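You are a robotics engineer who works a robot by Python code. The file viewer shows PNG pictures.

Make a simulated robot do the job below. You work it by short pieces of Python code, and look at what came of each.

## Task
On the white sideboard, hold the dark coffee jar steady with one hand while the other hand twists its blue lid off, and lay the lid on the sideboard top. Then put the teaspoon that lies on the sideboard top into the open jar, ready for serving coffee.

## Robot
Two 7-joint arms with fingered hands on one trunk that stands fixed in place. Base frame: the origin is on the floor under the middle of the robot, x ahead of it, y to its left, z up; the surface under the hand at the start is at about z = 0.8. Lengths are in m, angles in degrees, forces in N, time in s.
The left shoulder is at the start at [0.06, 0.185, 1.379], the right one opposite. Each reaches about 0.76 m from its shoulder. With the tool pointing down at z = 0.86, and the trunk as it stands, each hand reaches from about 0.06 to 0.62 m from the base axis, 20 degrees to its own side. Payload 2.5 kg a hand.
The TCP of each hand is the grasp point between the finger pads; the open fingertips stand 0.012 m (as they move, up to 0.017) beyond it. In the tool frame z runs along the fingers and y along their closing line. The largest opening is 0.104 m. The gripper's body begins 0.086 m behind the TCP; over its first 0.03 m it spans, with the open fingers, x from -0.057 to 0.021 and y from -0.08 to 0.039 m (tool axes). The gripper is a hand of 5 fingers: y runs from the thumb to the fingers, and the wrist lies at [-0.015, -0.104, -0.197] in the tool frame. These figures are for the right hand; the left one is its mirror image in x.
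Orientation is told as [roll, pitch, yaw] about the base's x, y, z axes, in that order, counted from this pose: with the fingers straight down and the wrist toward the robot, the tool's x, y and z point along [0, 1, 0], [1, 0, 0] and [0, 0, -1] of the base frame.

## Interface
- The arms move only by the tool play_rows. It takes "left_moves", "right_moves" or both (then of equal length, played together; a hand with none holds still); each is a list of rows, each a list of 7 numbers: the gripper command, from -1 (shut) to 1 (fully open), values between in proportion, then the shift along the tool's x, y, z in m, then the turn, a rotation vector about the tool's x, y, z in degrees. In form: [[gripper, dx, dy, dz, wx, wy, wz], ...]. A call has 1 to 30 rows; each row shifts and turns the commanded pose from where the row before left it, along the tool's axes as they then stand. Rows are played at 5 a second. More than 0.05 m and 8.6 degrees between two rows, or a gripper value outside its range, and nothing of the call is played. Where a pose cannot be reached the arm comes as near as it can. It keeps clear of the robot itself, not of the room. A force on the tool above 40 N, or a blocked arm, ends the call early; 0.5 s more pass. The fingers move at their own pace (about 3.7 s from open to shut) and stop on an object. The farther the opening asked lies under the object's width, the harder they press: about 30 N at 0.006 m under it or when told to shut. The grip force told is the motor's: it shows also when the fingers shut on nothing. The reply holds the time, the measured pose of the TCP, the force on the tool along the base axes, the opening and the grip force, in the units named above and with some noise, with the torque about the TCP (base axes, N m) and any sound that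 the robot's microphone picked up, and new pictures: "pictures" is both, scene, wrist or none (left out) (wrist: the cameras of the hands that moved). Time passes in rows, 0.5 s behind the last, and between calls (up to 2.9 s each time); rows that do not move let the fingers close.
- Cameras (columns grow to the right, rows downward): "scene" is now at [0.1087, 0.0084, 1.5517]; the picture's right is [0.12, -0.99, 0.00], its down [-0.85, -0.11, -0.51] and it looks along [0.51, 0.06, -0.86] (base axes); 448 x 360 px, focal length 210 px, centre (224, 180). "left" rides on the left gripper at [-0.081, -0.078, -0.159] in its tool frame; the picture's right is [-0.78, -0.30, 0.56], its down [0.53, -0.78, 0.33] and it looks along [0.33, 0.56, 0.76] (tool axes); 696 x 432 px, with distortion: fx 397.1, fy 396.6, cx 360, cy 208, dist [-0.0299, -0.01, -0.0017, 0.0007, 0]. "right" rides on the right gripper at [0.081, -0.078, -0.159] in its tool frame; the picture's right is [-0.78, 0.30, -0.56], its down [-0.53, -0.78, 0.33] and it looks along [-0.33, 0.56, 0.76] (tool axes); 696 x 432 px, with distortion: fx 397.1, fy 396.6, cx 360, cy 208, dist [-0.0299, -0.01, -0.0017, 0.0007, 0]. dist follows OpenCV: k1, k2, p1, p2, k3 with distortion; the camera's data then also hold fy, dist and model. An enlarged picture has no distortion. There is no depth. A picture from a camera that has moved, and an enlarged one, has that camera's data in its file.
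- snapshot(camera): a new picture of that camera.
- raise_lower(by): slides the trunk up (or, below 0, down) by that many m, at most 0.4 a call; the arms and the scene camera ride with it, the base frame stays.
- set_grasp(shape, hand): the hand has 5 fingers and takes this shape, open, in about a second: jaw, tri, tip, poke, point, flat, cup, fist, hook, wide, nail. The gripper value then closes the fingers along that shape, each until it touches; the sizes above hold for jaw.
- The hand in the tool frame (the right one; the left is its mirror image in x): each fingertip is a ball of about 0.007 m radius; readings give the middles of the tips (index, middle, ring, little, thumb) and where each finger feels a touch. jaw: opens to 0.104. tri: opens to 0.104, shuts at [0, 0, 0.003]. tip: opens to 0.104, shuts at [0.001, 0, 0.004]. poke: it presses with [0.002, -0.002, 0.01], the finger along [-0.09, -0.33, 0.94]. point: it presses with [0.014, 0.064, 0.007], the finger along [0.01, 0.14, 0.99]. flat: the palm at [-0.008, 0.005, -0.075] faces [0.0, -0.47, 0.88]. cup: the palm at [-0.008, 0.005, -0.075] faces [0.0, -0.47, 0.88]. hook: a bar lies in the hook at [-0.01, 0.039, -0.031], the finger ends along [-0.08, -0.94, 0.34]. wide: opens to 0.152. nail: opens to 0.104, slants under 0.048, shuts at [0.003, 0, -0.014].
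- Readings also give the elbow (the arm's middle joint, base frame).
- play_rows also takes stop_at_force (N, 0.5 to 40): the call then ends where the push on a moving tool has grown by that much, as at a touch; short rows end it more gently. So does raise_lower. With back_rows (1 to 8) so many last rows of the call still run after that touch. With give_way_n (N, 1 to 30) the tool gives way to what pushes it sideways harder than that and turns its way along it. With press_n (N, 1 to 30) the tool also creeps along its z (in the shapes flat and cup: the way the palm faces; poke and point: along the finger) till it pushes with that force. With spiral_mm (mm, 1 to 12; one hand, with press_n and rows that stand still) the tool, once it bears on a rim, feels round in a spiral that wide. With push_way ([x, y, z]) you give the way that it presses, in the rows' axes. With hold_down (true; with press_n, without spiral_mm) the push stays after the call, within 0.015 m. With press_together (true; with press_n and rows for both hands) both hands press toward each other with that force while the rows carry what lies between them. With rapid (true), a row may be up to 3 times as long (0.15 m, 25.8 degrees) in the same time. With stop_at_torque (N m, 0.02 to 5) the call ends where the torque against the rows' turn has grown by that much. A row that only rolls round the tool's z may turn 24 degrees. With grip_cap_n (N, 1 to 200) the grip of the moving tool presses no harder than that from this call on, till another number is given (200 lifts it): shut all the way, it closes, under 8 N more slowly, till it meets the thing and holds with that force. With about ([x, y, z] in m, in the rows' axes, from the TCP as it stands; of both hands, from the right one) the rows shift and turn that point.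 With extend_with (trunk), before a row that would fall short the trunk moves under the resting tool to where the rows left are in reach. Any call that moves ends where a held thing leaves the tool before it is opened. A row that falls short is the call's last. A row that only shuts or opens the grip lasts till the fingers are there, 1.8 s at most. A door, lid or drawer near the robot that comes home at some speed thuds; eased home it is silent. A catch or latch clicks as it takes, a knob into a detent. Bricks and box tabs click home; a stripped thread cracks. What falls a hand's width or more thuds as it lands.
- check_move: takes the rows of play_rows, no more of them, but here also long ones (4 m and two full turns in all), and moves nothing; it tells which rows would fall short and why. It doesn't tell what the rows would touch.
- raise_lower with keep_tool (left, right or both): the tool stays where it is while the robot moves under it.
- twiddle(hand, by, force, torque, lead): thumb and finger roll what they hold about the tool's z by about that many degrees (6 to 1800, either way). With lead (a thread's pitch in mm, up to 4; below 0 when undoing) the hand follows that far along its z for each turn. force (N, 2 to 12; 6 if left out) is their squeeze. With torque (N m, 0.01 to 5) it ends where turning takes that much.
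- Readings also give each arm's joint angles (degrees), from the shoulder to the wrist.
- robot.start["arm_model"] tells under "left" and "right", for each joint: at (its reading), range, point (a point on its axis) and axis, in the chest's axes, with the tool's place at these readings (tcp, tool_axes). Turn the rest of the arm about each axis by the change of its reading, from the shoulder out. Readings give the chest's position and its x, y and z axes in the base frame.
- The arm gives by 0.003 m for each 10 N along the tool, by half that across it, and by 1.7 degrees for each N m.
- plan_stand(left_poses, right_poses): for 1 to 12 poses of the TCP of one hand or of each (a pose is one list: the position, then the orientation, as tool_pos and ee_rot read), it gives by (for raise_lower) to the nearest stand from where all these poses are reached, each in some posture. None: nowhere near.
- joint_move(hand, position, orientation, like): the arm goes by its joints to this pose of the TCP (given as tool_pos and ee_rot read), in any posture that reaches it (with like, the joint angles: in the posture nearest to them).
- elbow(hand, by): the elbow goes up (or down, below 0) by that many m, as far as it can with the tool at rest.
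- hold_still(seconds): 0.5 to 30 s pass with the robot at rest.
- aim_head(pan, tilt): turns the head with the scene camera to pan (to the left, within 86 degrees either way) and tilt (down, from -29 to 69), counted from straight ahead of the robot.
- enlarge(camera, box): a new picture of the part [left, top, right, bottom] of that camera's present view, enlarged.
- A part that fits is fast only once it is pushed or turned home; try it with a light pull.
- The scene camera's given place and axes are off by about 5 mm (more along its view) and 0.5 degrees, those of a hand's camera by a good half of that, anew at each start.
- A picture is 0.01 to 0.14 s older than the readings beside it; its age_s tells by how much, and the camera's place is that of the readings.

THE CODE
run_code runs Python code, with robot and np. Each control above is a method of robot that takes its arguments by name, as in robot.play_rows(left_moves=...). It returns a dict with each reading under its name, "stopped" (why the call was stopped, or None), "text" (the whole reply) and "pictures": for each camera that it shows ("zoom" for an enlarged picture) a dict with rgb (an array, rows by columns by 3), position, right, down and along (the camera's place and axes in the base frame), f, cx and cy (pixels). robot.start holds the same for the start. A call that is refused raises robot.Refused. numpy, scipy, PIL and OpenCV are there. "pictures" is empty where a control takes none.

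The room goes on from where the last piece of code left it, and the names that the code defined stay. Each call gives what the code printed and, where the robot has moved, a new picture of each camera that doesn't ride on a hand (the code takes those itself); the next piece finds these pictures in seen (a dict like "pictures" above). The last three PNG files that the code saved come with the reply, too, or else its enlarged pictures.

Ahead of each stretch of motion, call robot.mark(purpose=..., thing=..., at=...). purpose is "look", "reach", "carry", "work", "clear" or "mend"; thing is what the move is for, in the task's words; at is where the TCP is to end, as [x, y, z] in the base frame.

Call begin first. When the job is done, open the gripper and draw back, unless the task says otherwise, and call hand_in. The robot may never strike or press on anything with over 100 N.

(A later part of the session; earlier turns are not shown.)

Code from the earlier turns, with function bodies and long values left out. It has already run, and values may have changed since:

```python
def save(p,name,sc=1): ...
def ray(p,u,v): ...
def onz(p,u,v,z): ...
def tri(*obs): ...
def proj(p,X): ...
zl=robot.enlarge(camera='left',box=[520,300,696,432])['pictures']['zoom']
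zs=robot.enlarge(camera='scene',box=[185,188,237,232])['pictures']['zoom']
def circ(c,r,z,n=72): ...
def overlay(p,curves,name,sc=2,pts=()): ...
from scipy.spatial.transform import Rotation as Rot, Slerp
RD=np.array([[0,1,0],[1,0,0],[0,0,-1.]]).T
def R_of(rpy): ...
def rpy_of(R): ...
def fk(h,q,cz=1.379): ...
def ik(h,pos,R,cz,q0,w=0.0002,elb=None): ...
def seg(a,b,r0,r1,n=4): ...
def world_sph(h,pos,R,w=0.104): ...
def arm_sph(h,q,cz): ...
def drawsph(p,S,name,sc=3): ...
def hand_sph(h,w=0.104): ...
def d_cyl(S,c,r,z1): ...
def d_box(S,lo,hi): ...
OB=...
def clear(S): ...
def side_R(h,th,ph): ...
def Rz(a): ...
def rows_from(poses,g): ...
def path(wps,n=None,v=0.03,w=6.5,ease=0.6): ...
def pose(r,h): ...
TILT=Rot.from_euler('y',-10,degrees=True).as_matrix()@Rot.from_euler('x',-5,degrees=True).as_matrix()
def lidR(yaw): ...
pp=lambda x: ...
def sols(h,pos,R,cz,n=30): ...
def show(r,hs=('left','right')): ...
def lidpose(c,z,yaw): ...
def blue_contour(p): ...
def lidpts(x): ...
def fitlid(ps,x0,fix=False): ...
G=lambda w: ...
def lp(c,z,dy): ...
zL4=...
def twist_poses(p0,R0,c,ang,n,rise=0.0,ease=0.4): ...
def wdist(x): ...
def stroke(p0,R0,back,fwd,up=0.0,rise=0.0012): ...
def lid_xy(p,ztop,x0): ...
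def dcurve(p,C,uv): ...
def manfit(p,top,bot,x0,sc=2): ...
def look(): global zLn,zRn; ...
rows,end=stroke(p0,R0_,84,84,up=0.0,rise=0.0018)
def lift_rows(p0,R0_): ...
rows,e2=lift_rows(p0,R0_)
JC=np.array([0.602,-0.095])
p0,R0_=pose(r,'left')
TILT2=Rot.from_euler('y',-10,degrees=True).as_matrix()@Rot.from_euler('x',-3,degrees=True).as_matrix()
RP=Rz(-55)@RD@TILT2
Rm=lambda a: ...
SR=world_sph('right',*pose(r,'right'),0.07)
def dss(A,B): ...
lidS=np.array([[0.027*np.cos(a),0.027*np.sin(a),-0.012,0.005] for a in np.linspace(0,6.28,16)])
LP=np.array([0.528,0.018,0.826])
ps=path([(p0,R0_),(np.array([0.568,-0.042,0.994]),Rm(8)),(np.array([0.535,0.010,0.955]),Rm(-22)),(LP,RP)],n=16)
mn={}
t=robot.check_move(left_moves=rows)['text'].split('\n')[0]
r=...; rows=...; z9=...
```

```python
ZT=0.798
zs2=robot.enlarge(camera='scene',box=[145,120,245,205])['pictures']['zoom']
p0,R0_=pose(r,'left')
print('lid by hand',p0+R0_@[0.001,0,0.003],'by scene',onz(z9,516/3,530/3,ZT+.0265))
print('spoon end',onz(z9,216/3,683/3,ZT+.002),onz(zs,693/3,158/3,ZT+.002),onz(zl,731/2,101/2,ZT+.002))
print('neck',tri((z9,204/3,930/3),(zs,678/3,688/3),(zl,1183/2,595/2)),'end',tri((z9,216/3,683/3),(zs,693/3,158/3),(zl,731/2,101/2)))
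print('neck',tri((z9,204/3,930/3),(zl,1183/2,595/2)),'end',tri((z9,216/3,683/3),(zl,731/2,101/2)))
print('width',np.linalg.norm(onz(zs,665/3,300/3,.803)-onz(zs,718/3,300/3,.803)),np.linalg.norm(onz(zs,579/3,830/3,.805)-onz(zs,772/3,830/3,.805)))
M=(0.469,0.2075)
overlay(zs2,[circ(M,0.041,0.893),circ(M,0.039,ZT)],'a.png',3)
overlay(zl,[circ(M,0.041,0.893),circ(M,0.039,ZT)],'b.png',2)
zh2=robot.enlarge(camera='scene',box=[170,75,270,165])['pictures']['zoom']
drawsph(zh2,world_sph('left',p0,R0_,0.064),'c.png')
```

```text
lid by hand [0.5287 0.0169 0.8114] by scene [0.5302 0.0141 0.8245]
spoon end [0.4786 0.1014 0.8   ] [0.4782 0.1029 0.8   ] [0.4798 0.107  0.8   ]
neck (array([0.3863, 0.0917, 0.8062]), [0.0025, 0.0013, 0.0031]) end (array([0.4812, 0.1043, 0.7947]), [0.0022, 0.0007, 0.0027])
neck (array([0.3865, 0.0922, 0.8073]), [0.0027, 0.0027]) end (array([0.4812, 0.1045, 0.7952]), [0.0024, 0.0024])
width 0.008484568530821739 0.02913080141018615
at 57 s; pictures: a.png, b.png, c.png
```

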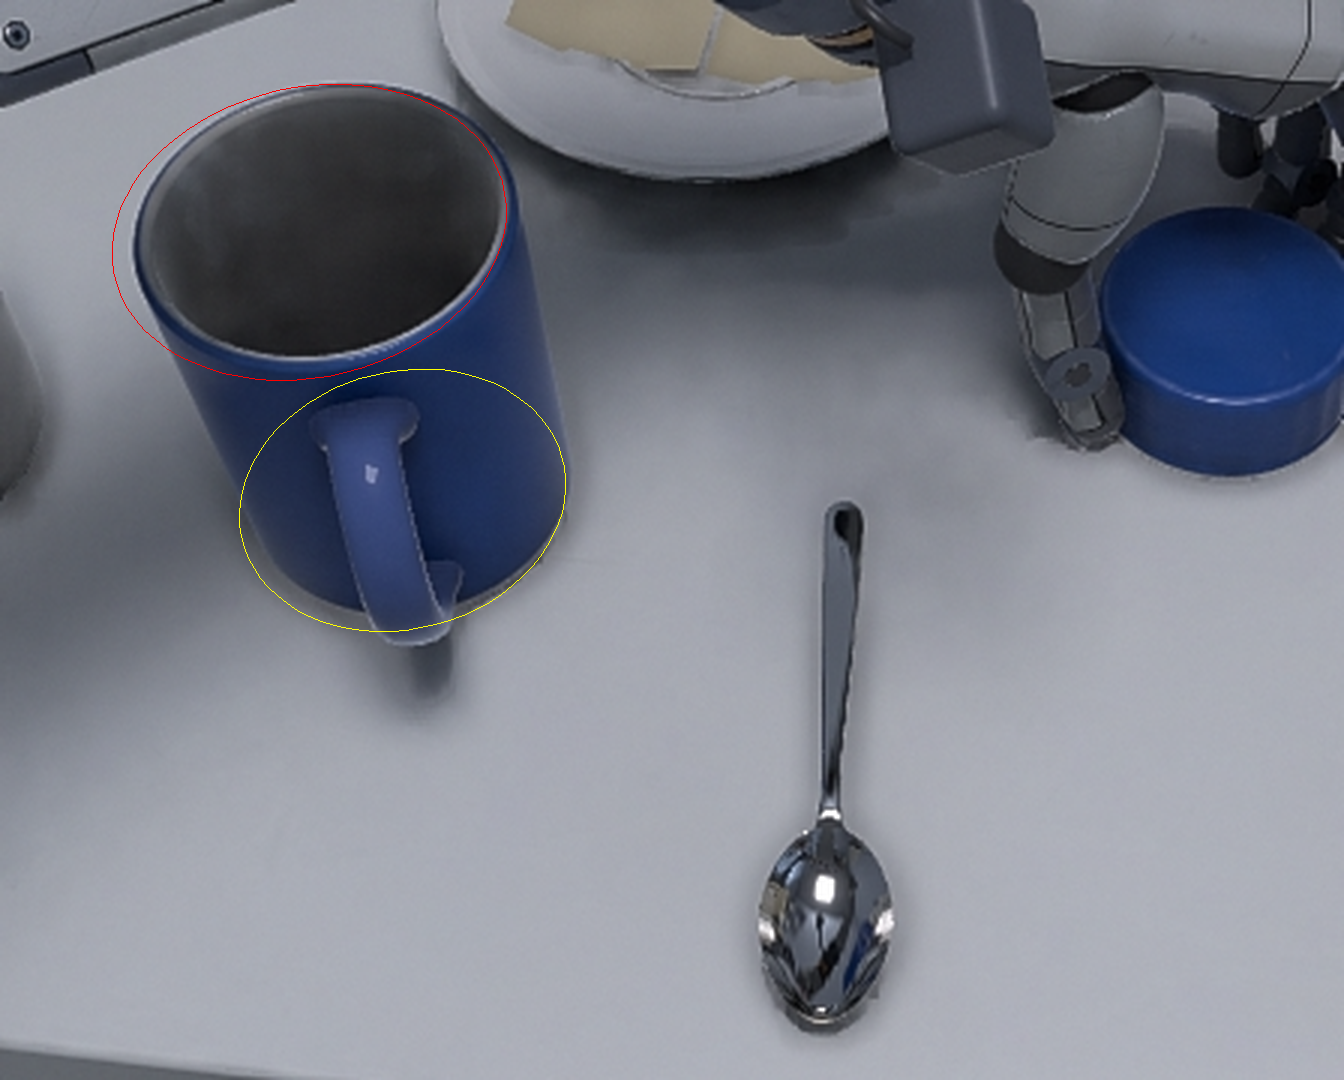

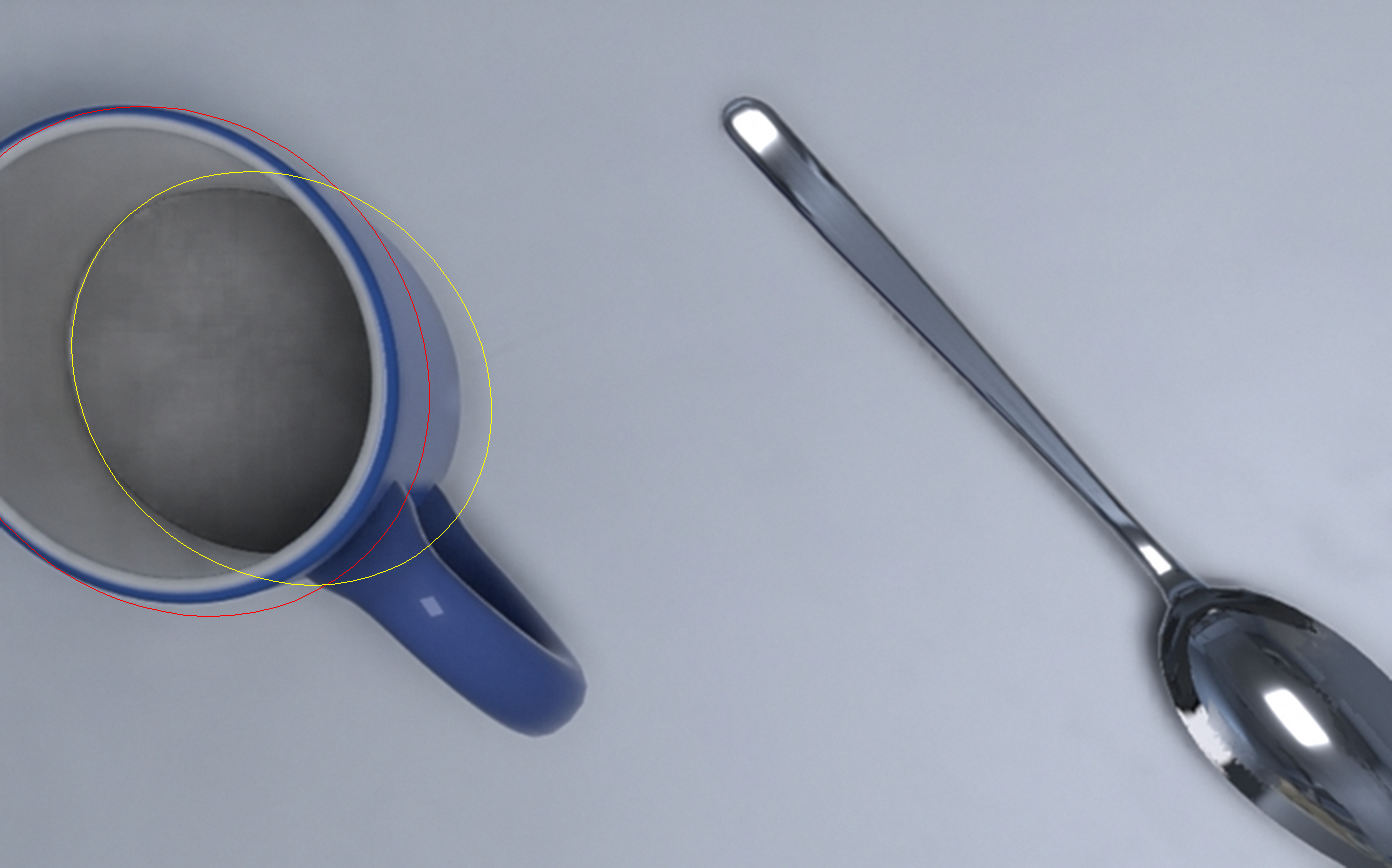

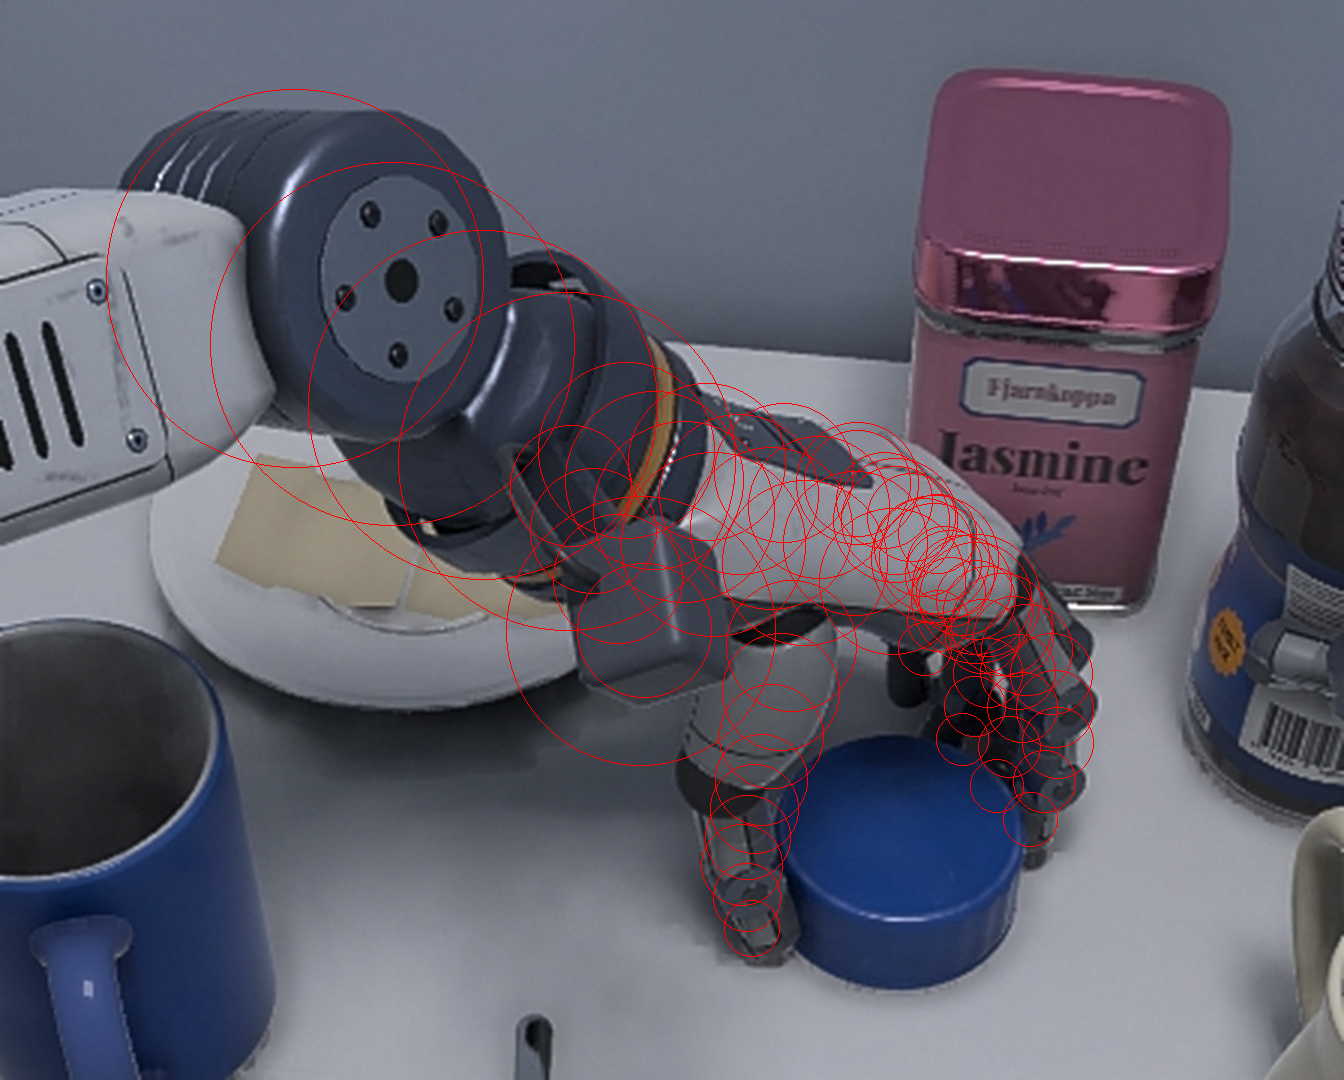

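```python
OB['mug']=lambda S:np.minimum(d_cyl(S,(0.469,0.209),0.04,0.893),d_cyl(S,(0.415,0.185),0.018,0.882))
OB['lid']=lambda S:d_cyl(S,(0.529,0.017),0.032,0.825)
OB['jar']=lambda S:np.minimum(d_cyl(S,JC,0.041,0.92),d_cyl(S,JC,0.031,0.962))
SG=np.array([0.449,0.1015]);RS=R_of([0,0,-83])
def invR(th,ph):return side_R('right',th,ph)
for th in (0,-15,-30,-45):
  for ph in (0,12):
    RI=invR(th,ph)
    w_=[(p0,R0_),(np.array([0.47,0.075,0.87]),RS),(np.r_[SG,0.793],RS),(np.r_[SG,0.88],RS),(np.r_[JC,1.10],RI),(np.r_[JC,0.985],RI)]
    t=robot.check_move(left_moves=rows_from(w_,0))['text'].split('\n')[0]
    S=world_sph('left',*w_[-1],0.01);c=clear(S)
    print(th,ph,round(wdist(w_[-2]),3),round(wdist(w_[-1]),3),t,{k:v for k,v in c.items() if v<0.06},round(dss(S,SR),3))
print(clear(world_sph('left',np.r_[SG,0.793],RS,0.02)))
```

```text
0 0 0.388 0.413 every row is in reach {'jug': 0.039, 'jar': 0.008} 0.055
0 12 0.394 0.407 every row is in reach {'jug': 0.053, 'jar': 0.01} 0.056
-15 0 0.401 0.425 every row is in reach {'jar': 0.008} 0.071
-15 12 0.407 0.42 every row is in reach {'jar': 0.01} 0.072
-30 0 0.434 0.456 every row is in reach {'lid': 0.055, 'jar': 0.008} 0.087
-30 12 0.44 0.452 every row is in reach {'jar': 0.01} 0.087
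-45 0 0.482 0.502 every row is in reach {'jar': 0.008} 0.09
-45 12 0.487 0.498 every row is in reach {'jar': 0.01} 0.091
{'shaker': 0.302, 'tin': 0.134, 'jug': 0.124, 'spray': 0.399, 'towel': 0.544, 'mug': 0.001, 'mug2': 0.095, 'plate': 0.076, 'wall': 0.229, 'top': -0.016, 'lid': 0.025, 'jar': 0.145}
at 57 s; pictures: scene
```

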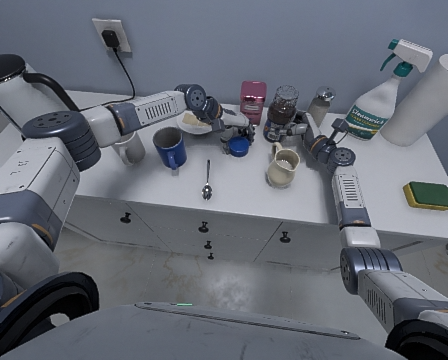

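```python
pr_,Rr_=np.array([0.6073,-0.0877,0.8594]),R_of([78.1,-0.2,-17.7])
for uv,xt in(((1268,567),-.015),((1290,572),-.015),((1385,562),-.015),((1200,567),-.025),((1150,557),-.025),((1115,532),-.02),((1212,385),-.015),((1355,323),-.015)):
    o,d=ray(zL4,uv[0]/2,uv[1]/2);o=Rr_.T@(o-pr_);d=Rr_.T@d;print(uv,o+d*(xt-o[0])/d[0])
p0,R0_=pose(r,'left')
A1=np.array([0.455,0.082,0.872])
ps=path([(p0,R0_),(p0+[-0.001,0.001,0.026],R0_),(np.array([0.505,0.04,0.866]),Slerp([0,1],Rot.from_matrix([R0_,RS]))(0.35).as_matrix()),(A1,RS)],n=9)
rows=[[G(0.082),0,0,0,0,0,0]]+rows_from(ps,[G(0.082)]*3+[1]*6)
for p_,R_ in ps:print(p_,{k:v for k,v in clear(world_sph('left',p_,R_,0.104 if p_[2]>.845 else .082)).items() if v<0.03})
t=robot.check_move(left_moves=rows)['text'].split('\n')[0];print(t)
robot.mark(purpose='clear',thing='blue lid',at=ps[3][0].tolist())
r=robot.play_rows(left_moves=rows[:1],pictures='none')
robot.mark(purpose='reach',thing='teaspoon',at=[0.449,0.1015,0.795])
r=robot.play_rows(left_moves=rows[1:],pictures='none');show(r,['left'])
r=robot.set_grasp(shape='nail',hand='left');show(r,['left']);print(r['left_fingertips'])
L10=robot.snapshot(camera='left')['pictures']['left'];save(L10,'a.png',2)
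save(robot.enlarge(camera='scene',box=[140,80,290,205])['pictures']['zoom'],'b.png',3)
```

```text
(1268, 567) [-0.015  -0.0686 -0.1088]
(1290, 572) [-0.015  -0.0733 -0.1111]
(1385, 562) [-0.015  -0.0875 -0.127 ]
(1200, 567) [-0.025  -0.0542 -0.0988]
(1150, 557) [-0.025  -0.0421 -0.0923]
(1115, 532) [-0.02   -0.0309 -0.0917]
(1212, 385) [-0.015  -0.0247 -0.1442]
(1355, 323) [-0.015  -0.0433 -0.1794]
[0.5282 0.0168 0.8145] {'tin': 0.028, 'top': 0.005, 'lid': 0.007}
[0.528  0.017  0.8265] {'tin': 0.028, 'top': 0.017, 'lid': 0.009}
[0.5271 0.0179 0.8412] {'tin': 0.029, 'lid': 0.013}
[0.5202 0.025  0.8551] {'lid': 0.025}
[0.5071 0.038  0.8653] {}
[0.495  0.0491 0.8683] {}
[0.4828 0.0597 0.8703] {}
[0.4712 0.0693 0.8714] {}
[0.4615 0.077  0.8719] {'mug': 0.028}
[0.455 0.082 0.872] {'mug': 0.024}
every row is in reach
t 60.4 stopped None chest [0.0001, 0.0002, 1.1442]
left [0.4542, 0.0816, 0.8735] [-0.3, 0.2, -82.7] F [0.0, 1.1, -0.7] T [-0.04, -0.01, 0.02] w 0.0969 gf 0.1 
   q [75.5, 44.1, -84.4, 89.9, 105.4, -57.3, -45.5] elb [0.2588, 0.3563, 1.097]
  > right_touch: [[0.0057, 0.0288, 0.0025], [-0.0121, 0.0321, 0.0028], [-0.0281, 0.0344, -0.0006], [-0.0424, 0.0331, -0.0104], [-0.0012, -0.0392, -0.0052]]
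  > left joints allow a turn about the tool's z of: [130.0, -200.0]
t 61.5 stopped None chest [0.0001, 0.0002, 1.1442]
left [0.4546, 0.0815, 0.8735] [-0.3, 0.0, -82.5] F [0.2, 1.2, 0.0] T [0.0, 0.01, -0.01] w 0.0927 gf 0.1 
   q [75.5, 44.1, -84.4, 89.8, 105.4, -57.3, -45.4] elb [0.262, 0.3578, 1.0954]
  > right_touch: [[0.0066, 0.0282, 0.0032], [-0.0115, 0.0314, 0.0028], [-0.0275, 0.0354, -0.0005], [-0.0415, 0.0333, -0.0109], [-0.001, -0.0384, -0.0054]]
[[-0.0006, 0.0587, 0.0017], [0.0093, -0.0033, -0.0454], [0.0245, -0.0067, -0.0507], [0.037, -0.0094, -0.0547], [-0.0006, -0.0602, 0.0021]]
at 62 s; pictures: scene, a.png, b.png
```

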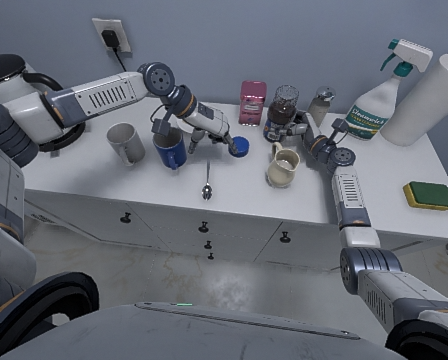

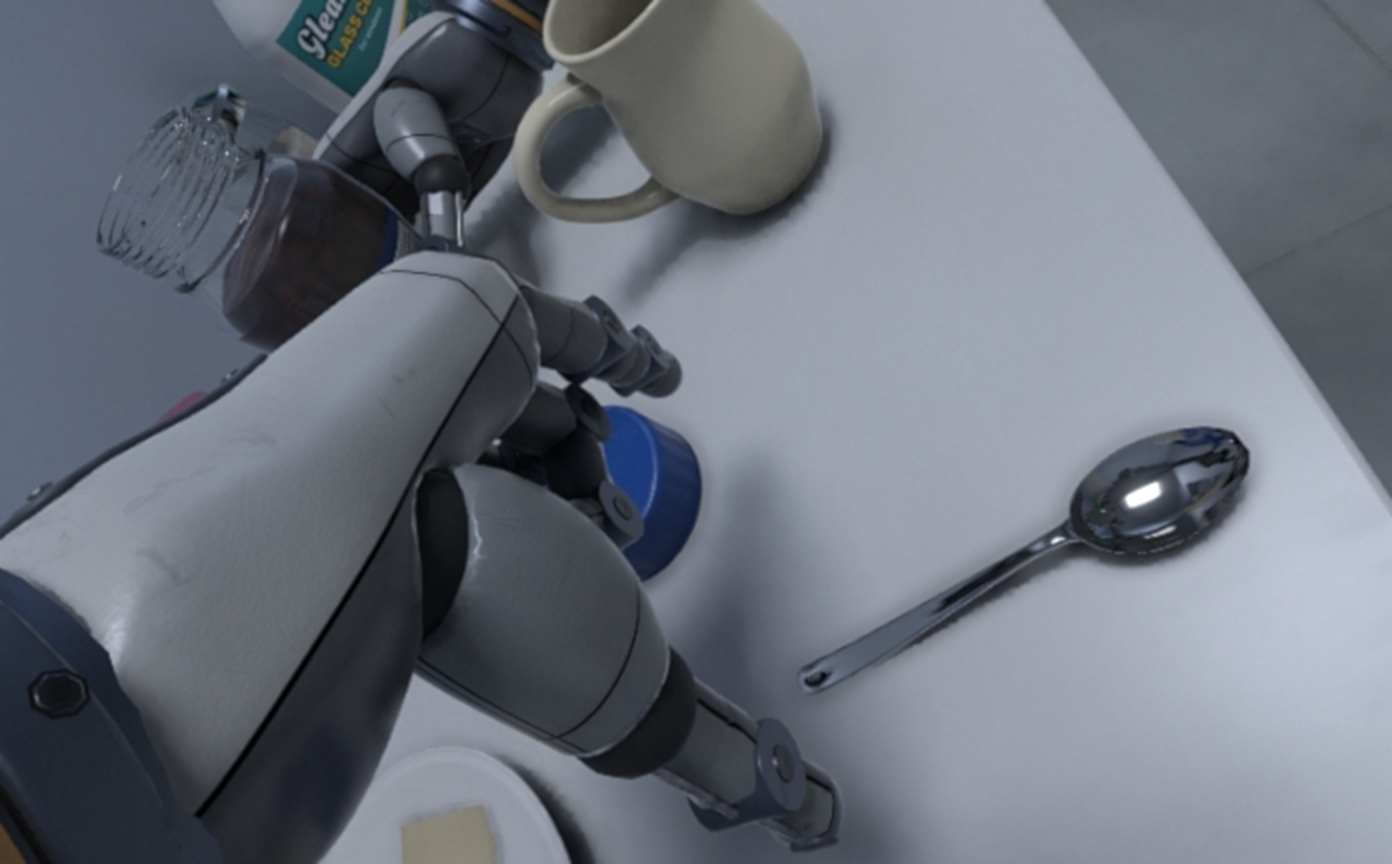

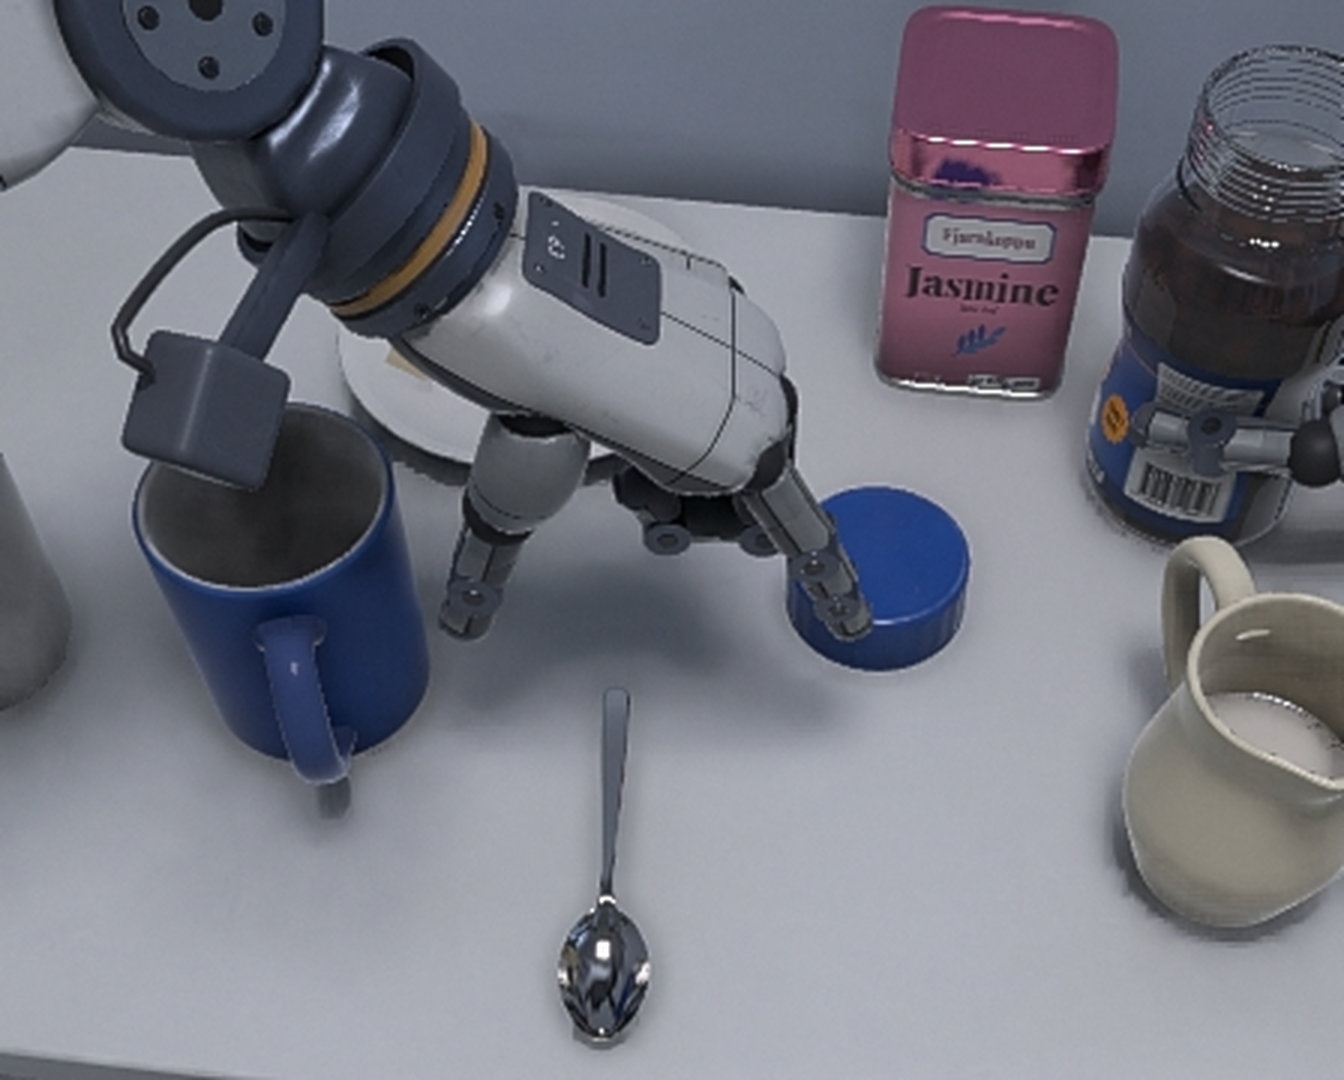

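```python
zL10=robot.enlarge(camera='left',box=[380,200,640,362])['pictures']['zoom'];save(zL10,'c.png',2)
e1=tri((L10,800/2,683/2),(zl,731/2,101/2),(z9,216/3,683/3));n1=tri((L10,1072/2,533/2),(zl,1183/2,595/2),(z9,204/3,930/3))
print(e1,n1,tri((L10,1245/2,440/2),(zs,670/3,982/3),(zs2,822/3,1018/3)))
E=onz(L10,800/2,683/2,ZT+.002);N=onz(L10,1072/2,533/2,ZT+.009);print(E,N,np.degrees(np.arctan2(*(E-N)[1::-1])))
u=(N-E)/np.linalg.norm(N-E);SG=(E+0.03*u);print(SG)
p0,R0_=pose(r,'left')
RS=R_of([0,0,np.degrees(np.arctan2(*(E-N)[1::-1]))-90])
A2=np.r_[SG[:2],0.818]+RS@[0.003,0,0]
ps=path([(p0,R0_),(np.r_[0.5*(p0[:2]+A2[:2])+[0,0.003],0.85],RS),(A2,RS)],n=13,ease=0.3)
rows=rows_from(ps,G(0.02))+[[G(0.02),0,0,0,0,0,0]]
print(A2,rpy_of(RS))
if np.linalg.norm(SG[:2]-[0.449,0.1015])<0.006:
    r=robot.play_rows(left_moves=rows,pictures='none');show(r,['left']);print(r['left_fingertips'])
    zL11=robot.enlarge(camera='left',box=[290,130,630,342])['pictures']['zoom']
    p0,R0_=pose(r,'left');tips=np.array(r['left_fingertips'])@R0_.T+p0
    overlay(zL11,[np.array([E,N])],'a.png',2,[tips[0],tips[4],SG])
    zS11=robot.enlarge(camera='scene',box=[145,105,265,205])['pictures']['zoom'];save(zS11,'b.png',3)
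```

```text
(array([0.479 , 0.1026, 0.8008]), [0.0033, 0.0045, 0.0014]) (array([0.3854, 0.0908, 0.8119]), [0.0025, 0.0042, 0.0019]) (array([0.3385, 0.0831, 0.8123]), [0.001, 0.0013, 0.0004])
[0.4795 0.099  0.8   ] [0.3858 0.0868 0.807 ] 7.433255970011987
[0.4498 0.0952 0.8022]
[0.4528 0.0956 0.818 ] [  0.       0.     -82.5667]
at 64 s; pictures: c.png
```

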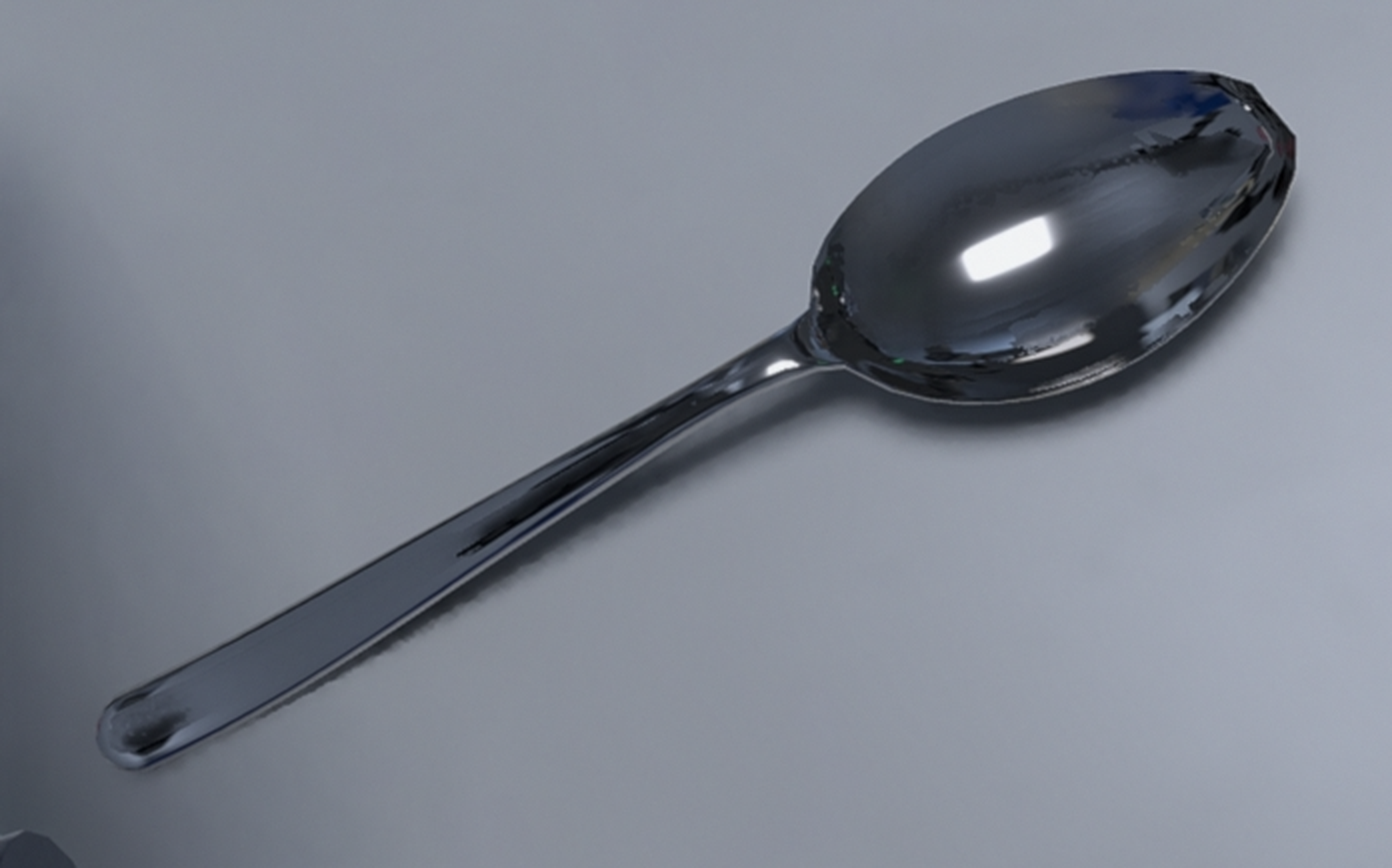

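```python
A2=np.array([0.4528,0.0982,0.816])
ps=path([(p0,R0_),(np.r_[0.5*(p0[:2]+A2[:2])+[0,0.003],0.85],RS),(A2,RS)],n=14,ease=0.3)
rows=rows_from(ps,G(0.02))+[[G(0.02),0,0,0,0,0,0]]
robot.mark(purpose='reach',thing='teaspoon',at=[0.4528,0.0982,0.796])
r=robot.play_rows(left_moves=rows,pictures='none');show(r,['left']);print(r['left_fingertips'])
zL11=robot.enlarge(camera='left',box=[290,130,630,342])['pictures']['zoom']
p0,R0_=pose(r,'left');tips=np.array(r['left_fingertips'])@R0_.T+p0
overlay(zL11,[np.array([E,N])],'a.png',2,[tips[0],tips[4],SG])
zS11=robot.enlarge(camera='scene',box=[145,105,265,205])['pictures']['zoom'];overlay(zS11,[],'b.png',3,[tips[0],tips[4]])
```

```text
t 67.5 stopped None chest [0.0001, 0.0002, 1.1442]
left [0.4517, 0.0994, 0.8145] [-0.1, 0.3, -82.9] F [0.1, 0.6, 0.7] T [0.0, -0.03, 0.04] w 0.0194 gf 0.1 
   q [68.0, 44.4, -84.7, 85.7, 104.2, -53.2, -53.1] elb [0.2524, 0.3585, 1.0706]
  > right_touch: [[0.0045, 0.0285, 0.0033], [-0.0124, 0.0321, 0.0029], [-0.0264, 0.0351, -0.0014], [-0.0417, 0.0327, -0.0109], [-0.0007, -0.0396, -0.0058]]
  > left joints allow a turn about the tool's z of: [120.0, -200.0]
[[-0.0028, 0.0187, -0.0141], [0.0091, -0.0042, -0.0471], [0.025, -0.0069, -0.0554], [0.0369, -0.0085, -0.0623], [-0.0024, -0.0178, -0.0147]]
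at 68 s; pictures: scene, a.png, b.png
```

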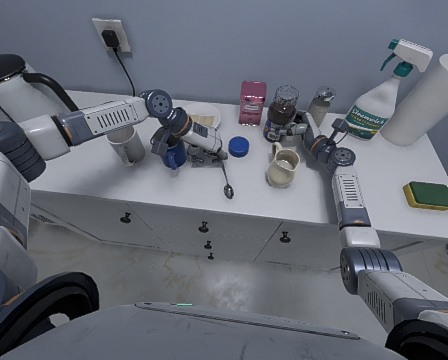

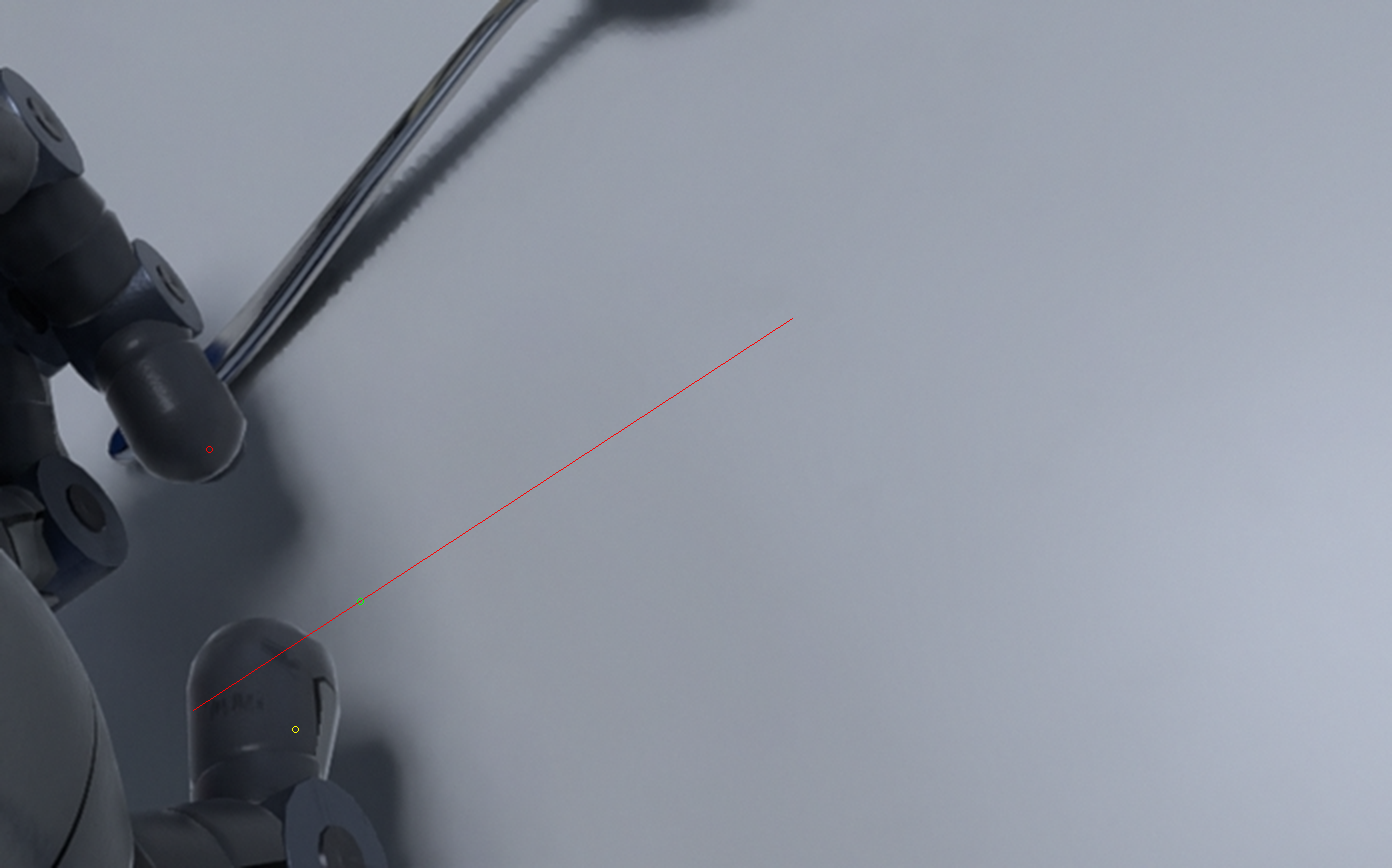

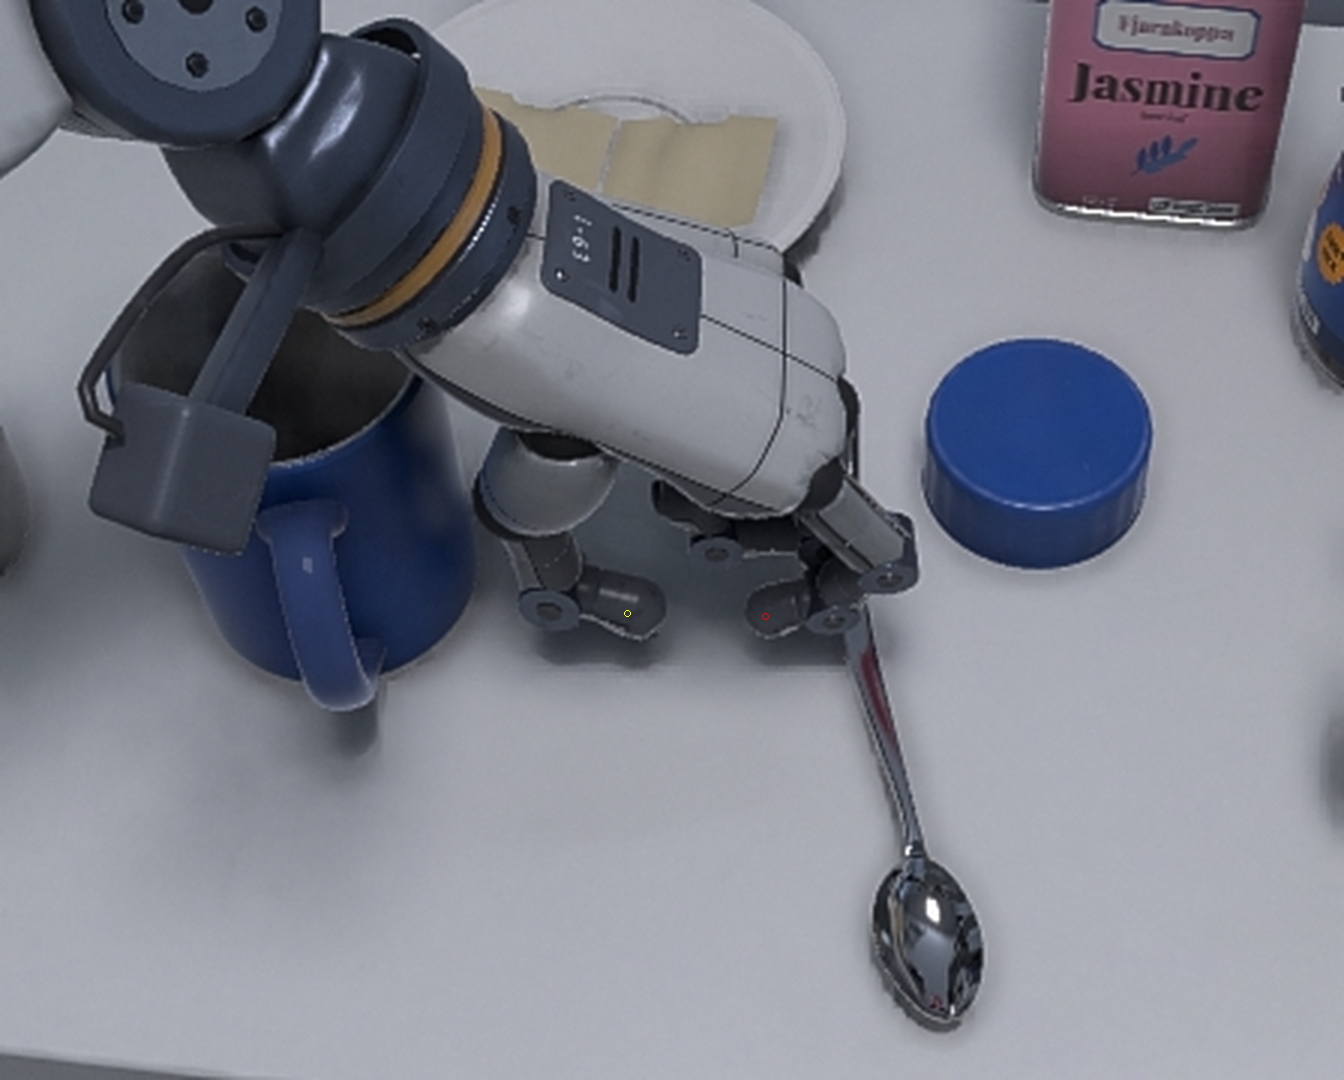

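```python
print(r['text'])
L12=robot.snapshot(camera='left')['pictures']['left'];save(L12,'a.png',2)
zL12=robot.enlarge(camera='left',box=[280,50,600,250])['pictures']['zoom'];save(zL12,'b.png',2)
zS12=robot.enlarge(camera='scene',box=[190,148,255,204])['pictures']['zoom'];save(zS12,'c.png',3)
```

```text
time_s: 67.5
left_tool_pos: [0.4517, 0.0994, 0.8145]
left_ee_rot: [-0.1, 0.3, -82.9]
left_force: [0.1, 0.6, 0.7]
left_wrist_torque: [0.0, -0.03, 0.04]
left_grip_width: 0.0194
left_finger_force: 0.1
left_shape: nail
left_fingertips: [[-0.0028, 0.0187, -0.0141], [0.0091, -0.0042, -0.0471], [0.025, -0.0069, -0.0554], [0.0369, -0.0085, -0.0623], [-0.0024, -0.0178, -0.0147]]
left_joint angles: [68.0, 44.4, -84.7, 85.7, 104.2, -53.2, -53.1]
left_elbow: [0.2524, 0.3585, 1.0706]
right_tool_pos: [0.6062, -0.0892, 0.8589]
right_ee_rot: [78.0, -0.3, -18.0]
right_force: [0.7, -0.4, -0.6]
right_wrist_torque: [0.01, -0.09, 0.04]
right_grip_width: 0.0579
right_finger_force: 29.8
right_shape: jaw
right_fingertips: [[0.0062, 0.0317, 0.0041], [-0.0115, 0.0362, 0.0043], [-0.0269, 0.0397, 0.0001], [-0.0421, 0.0373, -0.0126], [0.0006, -0.0419, 0.0034]]
right_touch: [[0.0045, 0.0285, 0.0033], [-0.0124, 0.0321, 0.0029], [-0.0264, 0.0351, -0.0014], [-0.0417, 0.0327, -0.0109], [-0.0007, -0.0396, -0.0058]]
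right_joint angles: [24.5, 12.1, -6.2, 64.6, 89.4, -34.7, 3.3]
right_elbow: [0.1882, -0.2392, 0.9139]
left joints allow a turn about the tool's z of: [120.0, -200.0]
trunk travel left (down, up): [-0.54, 0.4]
chest position: [0.0001, 0.0002, 1.1442]
chest axes: [[1.0, 0.0, 0.0], [0.0, 1.0, 0.0], [0.0, 0.0, 1.0]]
head pan, tilt: [7.0, 59.3]
at 68 s; pictures: a.png, b.png, c.png
```

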